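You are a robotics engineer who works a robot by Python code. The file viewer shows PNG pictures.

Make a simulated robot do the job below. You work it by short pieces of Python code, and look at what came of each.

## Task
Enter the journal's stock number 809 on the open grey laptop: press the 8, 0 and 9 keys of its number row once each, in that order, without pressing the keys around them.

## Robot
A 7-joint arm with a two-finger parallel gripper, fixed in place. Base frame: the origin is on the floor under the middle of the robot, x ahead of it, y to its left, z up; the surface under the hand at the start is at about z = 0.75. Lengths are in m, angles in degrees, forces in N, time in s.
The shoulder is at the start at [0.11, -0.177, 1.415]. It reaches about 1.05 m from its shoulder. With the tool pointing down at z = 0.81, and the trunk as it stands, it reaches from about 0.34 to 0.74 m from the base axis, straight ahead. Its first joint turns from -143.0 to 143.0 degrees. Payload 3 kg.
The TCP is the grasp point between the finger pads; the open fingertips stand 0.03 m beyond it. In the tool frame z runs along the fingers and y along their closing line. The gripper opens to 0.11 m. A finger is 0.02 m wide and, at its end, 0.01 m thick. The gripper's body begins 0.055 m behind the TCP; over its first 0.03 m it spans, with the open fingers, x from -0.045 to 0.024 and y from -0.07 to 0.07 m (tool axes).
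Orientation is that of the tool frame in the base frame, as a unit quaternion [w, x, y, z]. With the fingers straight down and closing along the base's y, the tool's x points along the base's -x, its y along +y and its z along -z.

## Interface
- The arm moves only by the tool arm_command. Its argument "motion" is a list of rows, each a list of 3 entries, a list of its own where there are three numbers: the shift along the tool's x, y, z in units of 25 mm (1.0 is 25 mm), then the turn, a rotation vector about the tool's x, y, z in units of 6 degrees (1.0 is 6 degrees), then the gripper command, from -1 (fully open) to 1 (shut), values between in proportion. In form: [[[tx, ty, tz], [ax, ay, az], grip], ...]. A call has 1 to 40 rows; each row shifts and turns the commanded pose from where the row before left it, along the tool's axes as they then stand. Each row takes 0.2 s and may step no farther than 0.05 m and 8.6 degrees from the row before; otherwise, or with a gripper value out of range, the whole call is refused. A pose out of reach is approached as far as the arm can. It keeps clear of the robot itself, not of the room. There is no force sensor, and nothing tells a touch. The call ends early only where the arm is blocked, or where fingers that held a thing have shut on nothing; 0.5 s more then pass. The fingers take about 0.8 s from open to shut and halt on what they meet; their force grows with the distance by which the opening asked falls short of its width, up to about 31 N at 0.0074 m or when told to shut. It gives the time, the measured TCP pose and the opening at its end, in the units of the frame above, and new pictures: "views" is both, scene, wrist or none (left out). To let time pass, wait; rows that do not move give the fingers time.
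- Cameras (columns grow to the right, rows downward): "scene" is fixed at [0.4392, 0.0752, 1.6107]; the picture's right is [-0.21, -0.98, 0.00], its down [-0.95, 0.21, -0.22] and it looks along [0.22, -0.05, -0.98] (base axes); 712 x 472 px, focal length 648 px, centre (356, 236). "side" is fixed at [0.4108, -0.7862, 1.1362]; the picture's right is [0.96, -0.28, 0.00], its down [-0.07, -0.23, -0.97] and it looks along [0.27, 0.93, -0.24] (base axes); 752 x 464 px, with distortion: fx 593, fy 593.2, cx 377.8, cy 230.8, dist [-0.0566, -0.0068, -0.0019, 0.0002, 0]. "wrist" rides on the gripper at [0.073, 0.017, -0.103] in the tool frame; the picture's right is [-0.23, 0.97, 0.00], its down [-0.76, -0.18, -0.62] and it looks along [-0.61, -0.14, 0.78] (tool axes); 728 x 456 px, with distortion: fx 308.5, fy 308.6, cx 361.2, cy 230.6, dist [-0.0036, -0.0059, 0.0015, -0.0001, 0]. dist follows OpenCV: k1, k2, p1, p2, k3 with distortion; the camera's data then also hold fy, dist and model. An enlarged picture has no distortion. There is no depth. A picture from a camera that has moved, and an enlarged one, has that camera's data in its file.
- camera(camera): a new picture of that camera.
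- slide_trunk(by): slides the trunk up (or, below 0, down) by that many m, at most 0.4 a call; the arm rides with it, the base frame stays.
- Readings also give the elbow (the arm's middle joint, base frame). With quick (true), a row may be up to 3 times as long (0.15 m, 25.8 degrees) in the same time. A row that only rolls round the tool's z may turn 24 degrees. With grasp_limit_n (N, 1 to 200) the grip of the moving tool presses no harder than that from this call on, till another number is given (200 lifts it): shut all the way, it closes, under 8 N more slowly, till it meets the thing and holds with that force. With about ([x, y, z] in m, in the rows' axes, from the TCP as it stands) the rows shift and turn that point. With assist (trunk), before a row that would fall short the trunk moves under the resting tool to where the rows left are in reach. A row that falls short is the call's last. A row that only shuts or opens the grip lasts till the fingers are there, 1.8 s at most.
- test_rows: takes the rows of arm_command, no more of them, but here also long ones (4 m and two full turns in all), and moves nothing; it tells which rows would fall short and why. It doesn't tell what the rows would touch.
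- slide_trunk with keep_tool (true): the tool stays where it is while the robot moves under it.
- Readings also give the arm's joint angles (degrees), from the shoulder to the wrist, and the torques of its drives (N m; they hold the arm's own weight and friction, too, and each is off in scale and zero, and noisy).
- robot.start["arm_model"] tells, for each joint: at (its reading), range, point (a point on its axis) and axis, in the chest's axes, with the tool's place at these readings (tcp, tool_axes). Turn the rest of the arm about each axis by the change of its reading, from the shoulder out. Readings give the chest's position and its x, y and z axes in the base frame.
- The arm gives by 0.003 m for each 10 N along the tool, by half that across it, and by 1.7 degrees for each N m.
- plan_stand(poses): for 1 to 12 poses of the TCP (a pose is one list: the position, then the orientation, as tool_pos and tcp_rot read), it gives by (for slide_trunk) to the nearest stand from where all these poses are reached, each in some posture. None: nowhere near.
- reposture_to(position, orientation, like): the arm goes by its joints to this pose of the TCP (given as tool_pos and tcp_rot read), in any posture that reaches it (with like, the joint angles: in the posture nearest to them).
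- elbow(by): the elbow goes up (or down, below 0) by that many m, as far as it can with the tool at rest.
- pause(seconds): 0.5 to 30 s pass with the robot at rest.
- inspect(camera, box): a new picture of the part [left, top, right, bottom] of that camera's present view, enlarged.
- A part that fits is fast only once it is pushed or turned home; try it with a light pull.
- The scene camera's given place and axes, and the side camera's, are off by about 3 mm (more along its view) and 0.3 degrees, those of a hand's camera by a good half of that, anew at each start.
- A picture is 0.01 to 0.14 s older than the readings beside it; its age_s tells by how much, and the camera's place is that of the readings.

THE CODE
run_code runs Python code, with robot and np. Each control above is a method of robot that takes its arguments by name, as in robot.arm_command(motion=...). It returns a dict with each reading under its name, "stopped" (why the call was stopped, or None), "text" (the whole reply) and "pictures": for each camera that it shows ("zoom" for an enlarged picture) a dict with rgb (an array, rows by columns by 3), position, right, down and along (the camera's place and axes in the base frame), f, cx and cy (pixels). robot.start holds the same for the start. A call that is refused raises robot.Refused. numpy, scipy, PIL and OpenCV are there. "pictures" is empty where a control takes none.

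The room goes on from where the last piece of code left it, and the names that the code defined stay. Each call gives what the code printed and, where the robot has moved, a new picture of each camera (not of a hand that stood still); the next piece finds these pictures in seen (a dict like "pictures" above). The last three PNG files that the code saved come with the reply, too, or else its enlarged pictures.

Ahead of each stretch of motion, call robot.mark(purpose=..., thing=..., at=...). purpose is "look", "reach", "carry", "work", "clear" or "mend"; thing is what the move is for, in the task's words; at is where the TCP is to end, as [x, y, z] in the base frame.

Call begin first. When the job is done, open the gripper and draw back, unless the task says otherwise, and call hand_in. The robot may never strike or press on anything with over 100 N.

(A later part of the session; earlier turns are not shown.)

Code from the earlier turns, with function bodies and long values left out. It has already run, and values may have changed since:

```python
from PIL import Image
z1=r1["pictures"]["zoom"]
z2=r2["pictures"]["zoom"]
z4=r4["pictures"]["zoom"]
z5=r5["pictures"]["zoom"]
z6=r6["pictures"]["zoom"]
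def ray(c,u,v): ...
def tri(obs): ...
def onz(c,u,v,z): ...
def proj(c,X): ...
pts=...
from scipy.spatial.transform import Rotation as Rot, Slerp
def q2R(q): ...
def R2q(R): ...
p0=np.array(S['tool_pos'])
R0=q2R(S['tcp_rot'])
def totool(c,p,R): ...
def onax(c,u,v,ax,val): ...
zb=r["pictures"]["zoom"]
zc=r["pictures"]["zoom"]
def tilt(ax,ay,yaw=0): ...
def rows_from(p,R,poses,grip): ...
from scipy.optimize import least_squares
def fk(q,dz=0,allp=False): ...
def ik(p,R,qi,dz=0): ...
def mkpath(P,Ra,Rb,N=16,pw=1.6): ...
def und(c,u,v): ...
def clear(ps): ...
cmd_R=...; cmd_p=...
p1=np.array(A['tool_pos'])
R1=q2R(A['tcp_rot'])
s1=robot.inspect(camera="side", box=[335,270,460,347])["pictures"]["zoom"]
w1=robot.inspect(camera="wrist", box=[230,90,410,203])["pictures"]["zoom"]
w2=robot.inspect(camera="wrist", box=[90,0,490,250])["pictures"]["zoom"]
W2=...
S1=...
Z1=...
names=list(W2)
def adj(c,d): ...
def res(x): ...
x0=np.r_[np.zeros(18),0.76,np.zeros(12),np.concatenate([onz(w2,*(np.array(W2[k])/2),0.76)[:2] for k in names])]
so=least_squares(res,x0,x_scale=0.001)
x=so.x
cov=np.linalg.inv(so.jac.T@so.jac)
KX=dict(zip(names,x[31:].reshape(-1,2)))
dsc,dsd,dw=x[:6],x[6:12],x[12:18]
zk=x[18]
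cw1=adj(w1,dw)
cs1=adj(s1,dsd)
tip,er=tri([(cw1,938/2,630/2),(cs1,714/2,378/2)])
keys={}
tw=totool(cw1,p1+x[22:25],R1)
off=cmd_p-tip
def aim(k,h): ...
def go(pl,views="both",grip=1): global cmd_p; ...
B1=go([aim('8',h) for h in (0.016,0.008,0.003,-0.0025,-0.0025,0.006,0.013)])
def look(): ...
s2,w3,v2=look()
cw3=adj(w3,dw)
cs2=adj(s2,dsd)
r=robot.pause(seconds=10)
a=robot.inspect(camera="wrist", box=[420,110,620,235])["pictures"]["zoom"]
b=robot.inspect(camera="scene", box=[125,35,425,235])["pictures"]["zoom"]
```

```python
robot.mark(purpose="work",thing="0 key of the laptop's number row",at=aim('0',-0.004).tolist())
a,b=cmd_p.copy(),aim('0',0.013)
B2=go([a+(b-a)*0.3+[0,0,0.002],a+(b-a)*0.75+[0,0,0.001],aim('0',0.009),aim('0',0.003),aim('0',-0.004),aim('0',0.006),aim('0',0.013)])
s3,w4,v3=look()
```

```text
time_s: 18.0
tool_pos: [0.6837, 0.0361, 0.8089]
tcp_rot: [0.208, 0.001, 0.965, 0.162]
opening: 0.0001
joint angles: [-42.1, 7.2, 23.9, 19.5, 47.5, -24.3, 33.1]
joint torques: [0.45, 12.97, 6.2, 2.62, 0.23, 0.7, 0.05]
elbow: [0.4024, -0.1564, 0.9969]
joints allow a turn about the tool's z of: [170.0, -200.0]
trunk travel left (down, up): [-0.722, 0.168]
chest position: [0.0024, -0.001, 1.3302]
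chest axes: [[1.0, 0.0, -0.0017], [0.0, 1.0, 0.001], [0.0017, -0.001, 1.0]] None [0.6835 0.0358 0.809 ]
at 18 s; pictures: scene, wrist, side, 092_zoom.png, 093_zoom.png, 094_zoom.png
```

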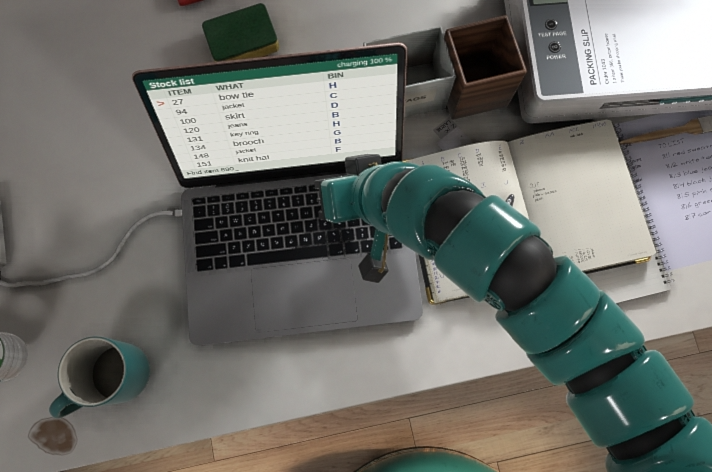

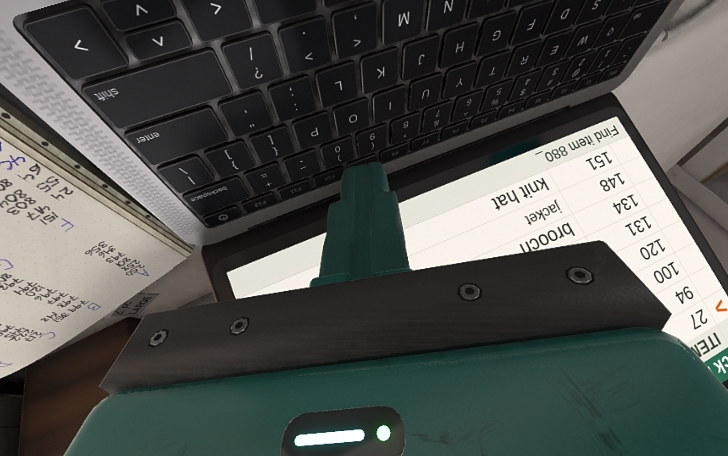

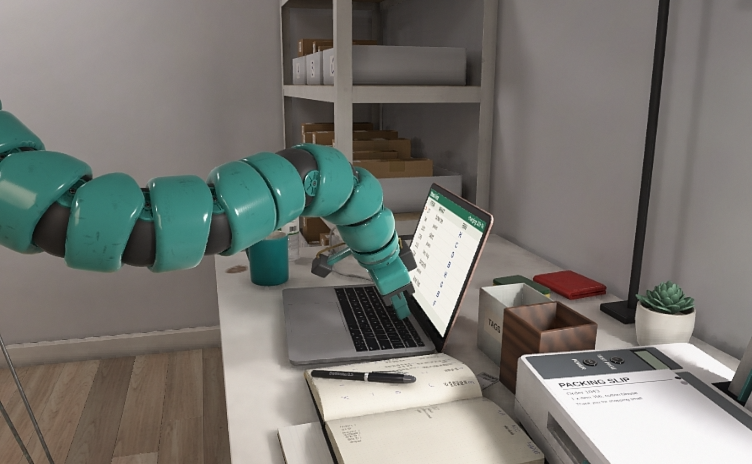

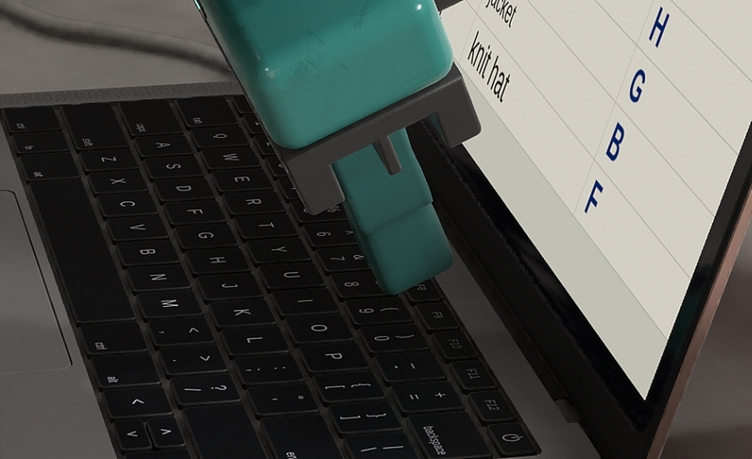

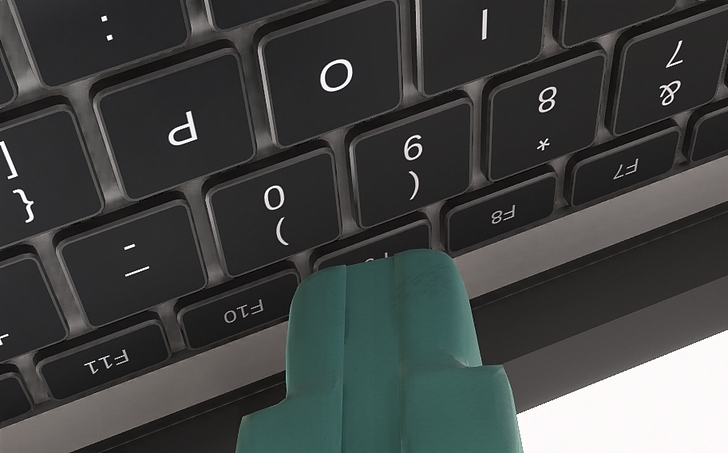

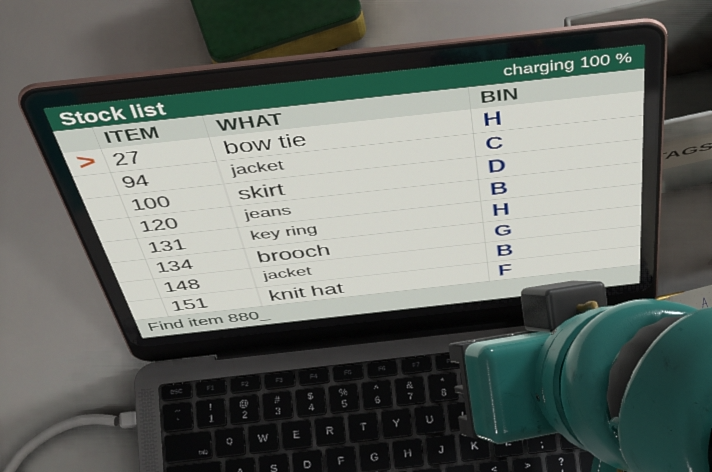

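```python
robot.mark(purpose="work",thing="9 key of the laptop's number row",at=aim('9',-0.004).tolist())
a,b=cmd_p.copy(),aim('9',0.013)
B3=go([a+(b-a)*0.55+[0,0,0.001],aim('9',0.009),aim('9',0.003),aim('9',-0.004),aim('9',0.006),aim('9',0.013)])
s4,w5,v4=look()
```

```text
time_s: 19.7
tool_pos: [0.6842, 0.0549, 0.8089]
tcp_rot: [0.208, 0.001, 0.965, 0.162]
opening: 0.0001
joint angles: [-43.8, 7.7, 23.0, 19.1, 45.0, -24.3, 33.8]
joint torques: [0.29, 13.4, 5.88, 4.06, 0.23, 0.55, -0.03]
elbow: [0.4085, -0.1384, 0.9976]
joints allow a turn about the tool's z of: [170.0, -200.0]
trunk travel left (down, up): [-0.722, 0.168]
chest position: [0.0024, -0.001, 1.3302]
chest axes: [[1.0, 0.0001, -0.0016], [-0.0001, 1.0, 0.0009], [0.0016, -0.0009, 1.0]] None [0.6854 0.0548 0.809 ]
at 20 s; pictures: scene, wrist, side, 098_zoom.png, 099_zoom.png, 100_zoom.png
```

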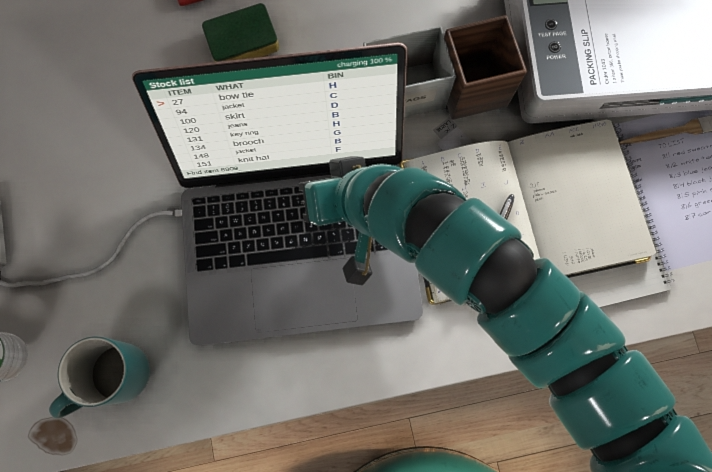

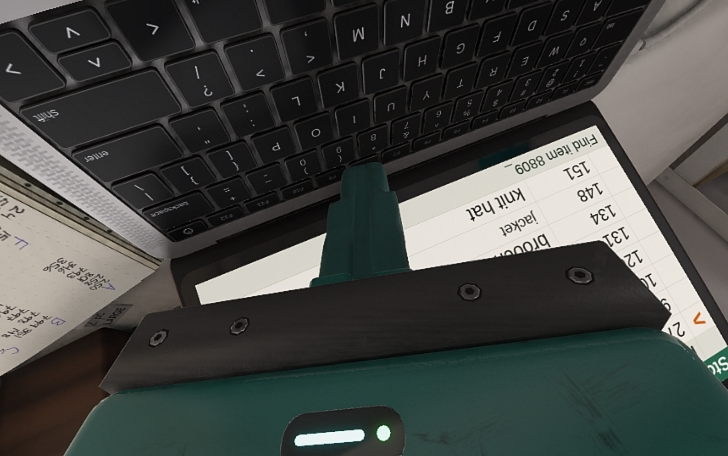

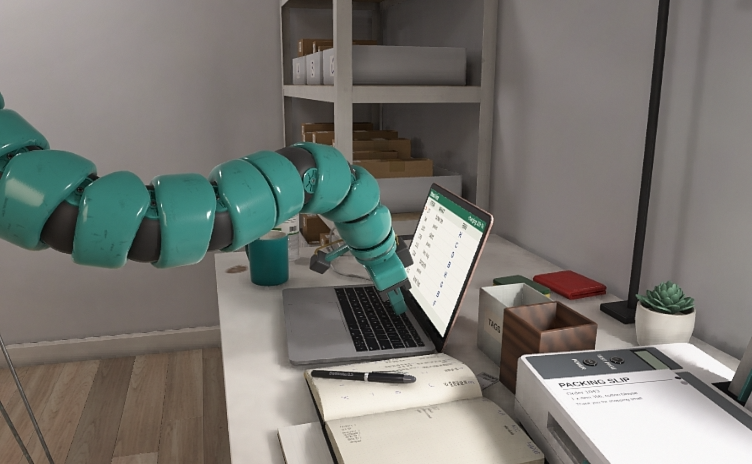

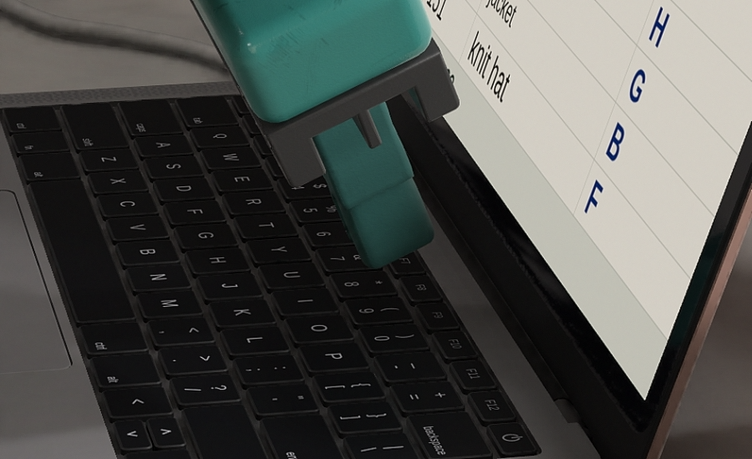

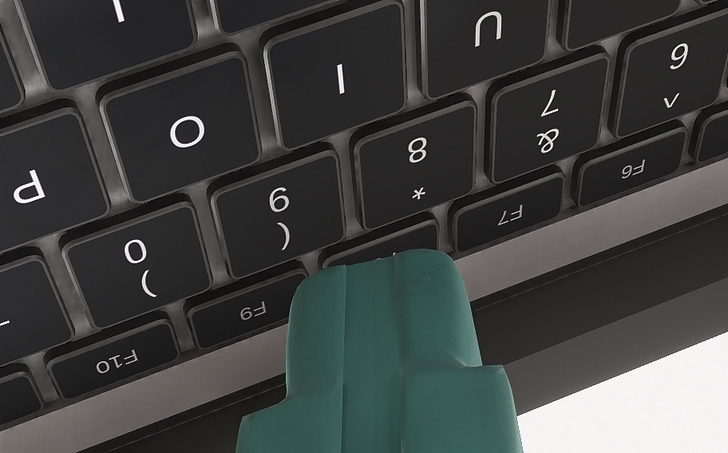

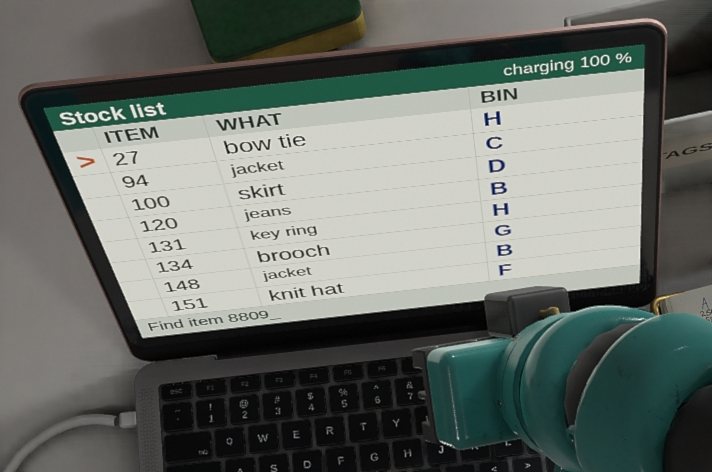

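```python
for d in ([-0.03,-0.01,0.12],[-0.015,0,0.11],[0,0,0.10]):
    e=cmd_p+d
    pl=[cmd_p+(e-cmd_p)*s for s in (0.1,0.3,0.55,0.78,0.93,1)]
    g=[1,1,0.4,-0.3,-1,-1]
    if robot.test_rows(motion=rows_from(cmd_p,cmd_R,[(p,cmd_R) for p in pl],g))['text'].startswith('every row'):
        robot.mark(purpose="clear",thing="laptop",at=e.tolist())
        go(pl,grip=g);break
robot.inspect(camera="scene", box=[125,35,425,235])
```

```text
time_s: 21.5
tool_pos: [0.6541, 0.0446, 0.9281]
tcp_rot: [0.21, 0.003, 0.964, 0.163]
opening: 0.11
joint angles: [-32.7, 8.4, 25.7, 26.5, 53.7, -31.3, 46.3]
joint torques: [-0.29, 13.39, 3.76, 2.88, -0.18, 0.53, 0.06]
elbow: [0.4154, -0.1744, 1.0521]
joints allow a turn about the tool's z of: [180.0, -220.0]
trunk travel left (down, up): [-0.722, 0.168]
chest position: [0.0013, -0.0012, 1.329]
chest axes: [[1.0, -0.0001, -0.0016], [0.0001, 1.0, 0.0011], [0.0016, -0.0011, 1.0]] None [0.6554 0.0448 0.929 ]
at 21 s; pictures: scene, wrist, side, 105_zoom.png
```

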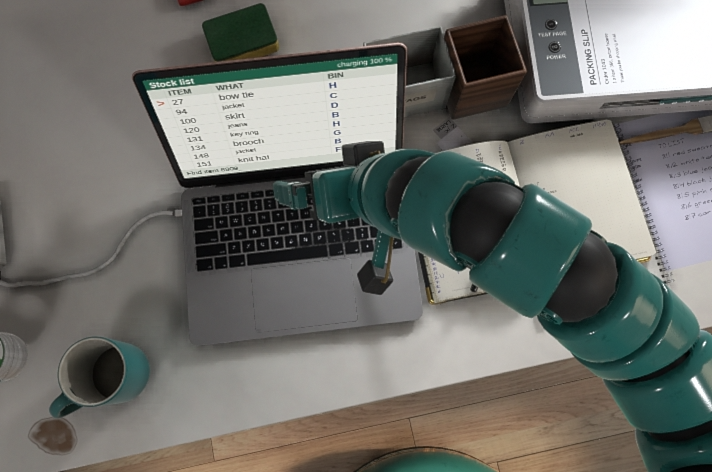

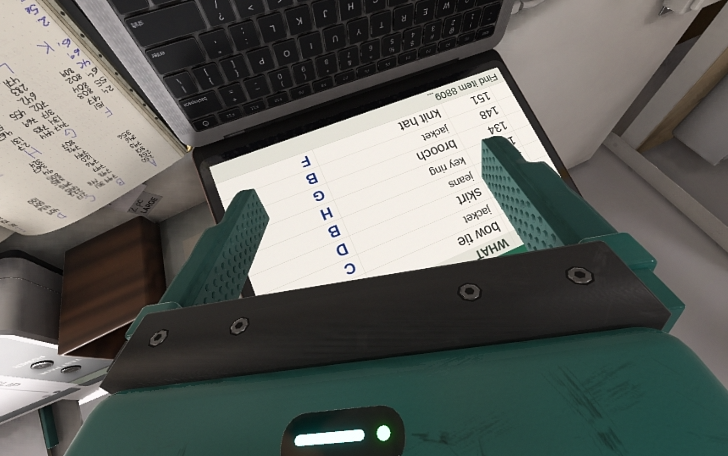

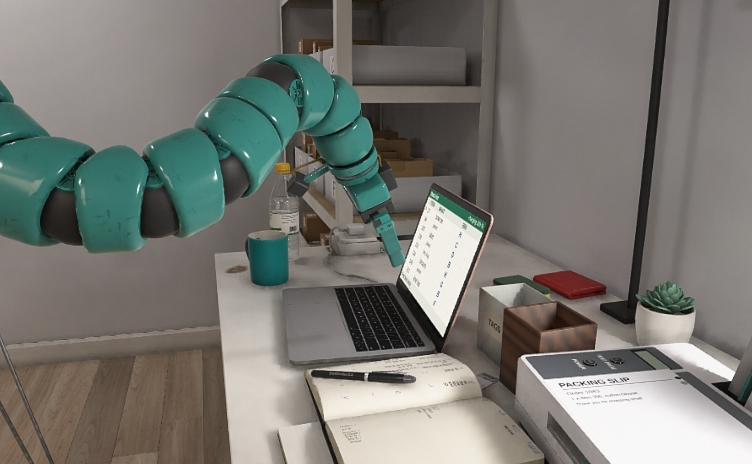

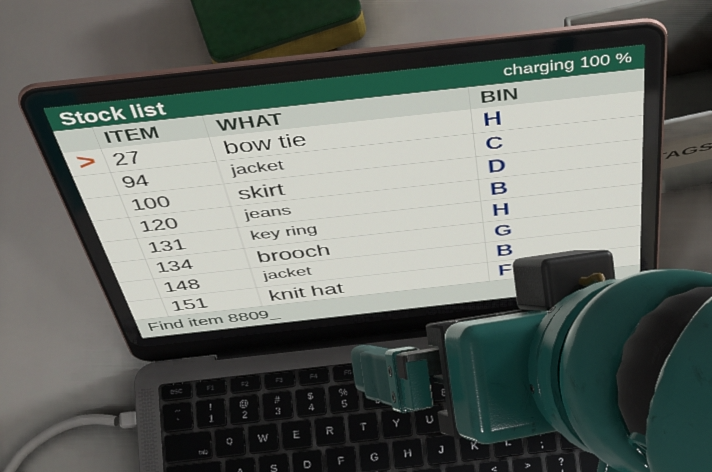

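Request:
hand_in()

```text
Handed in.
```

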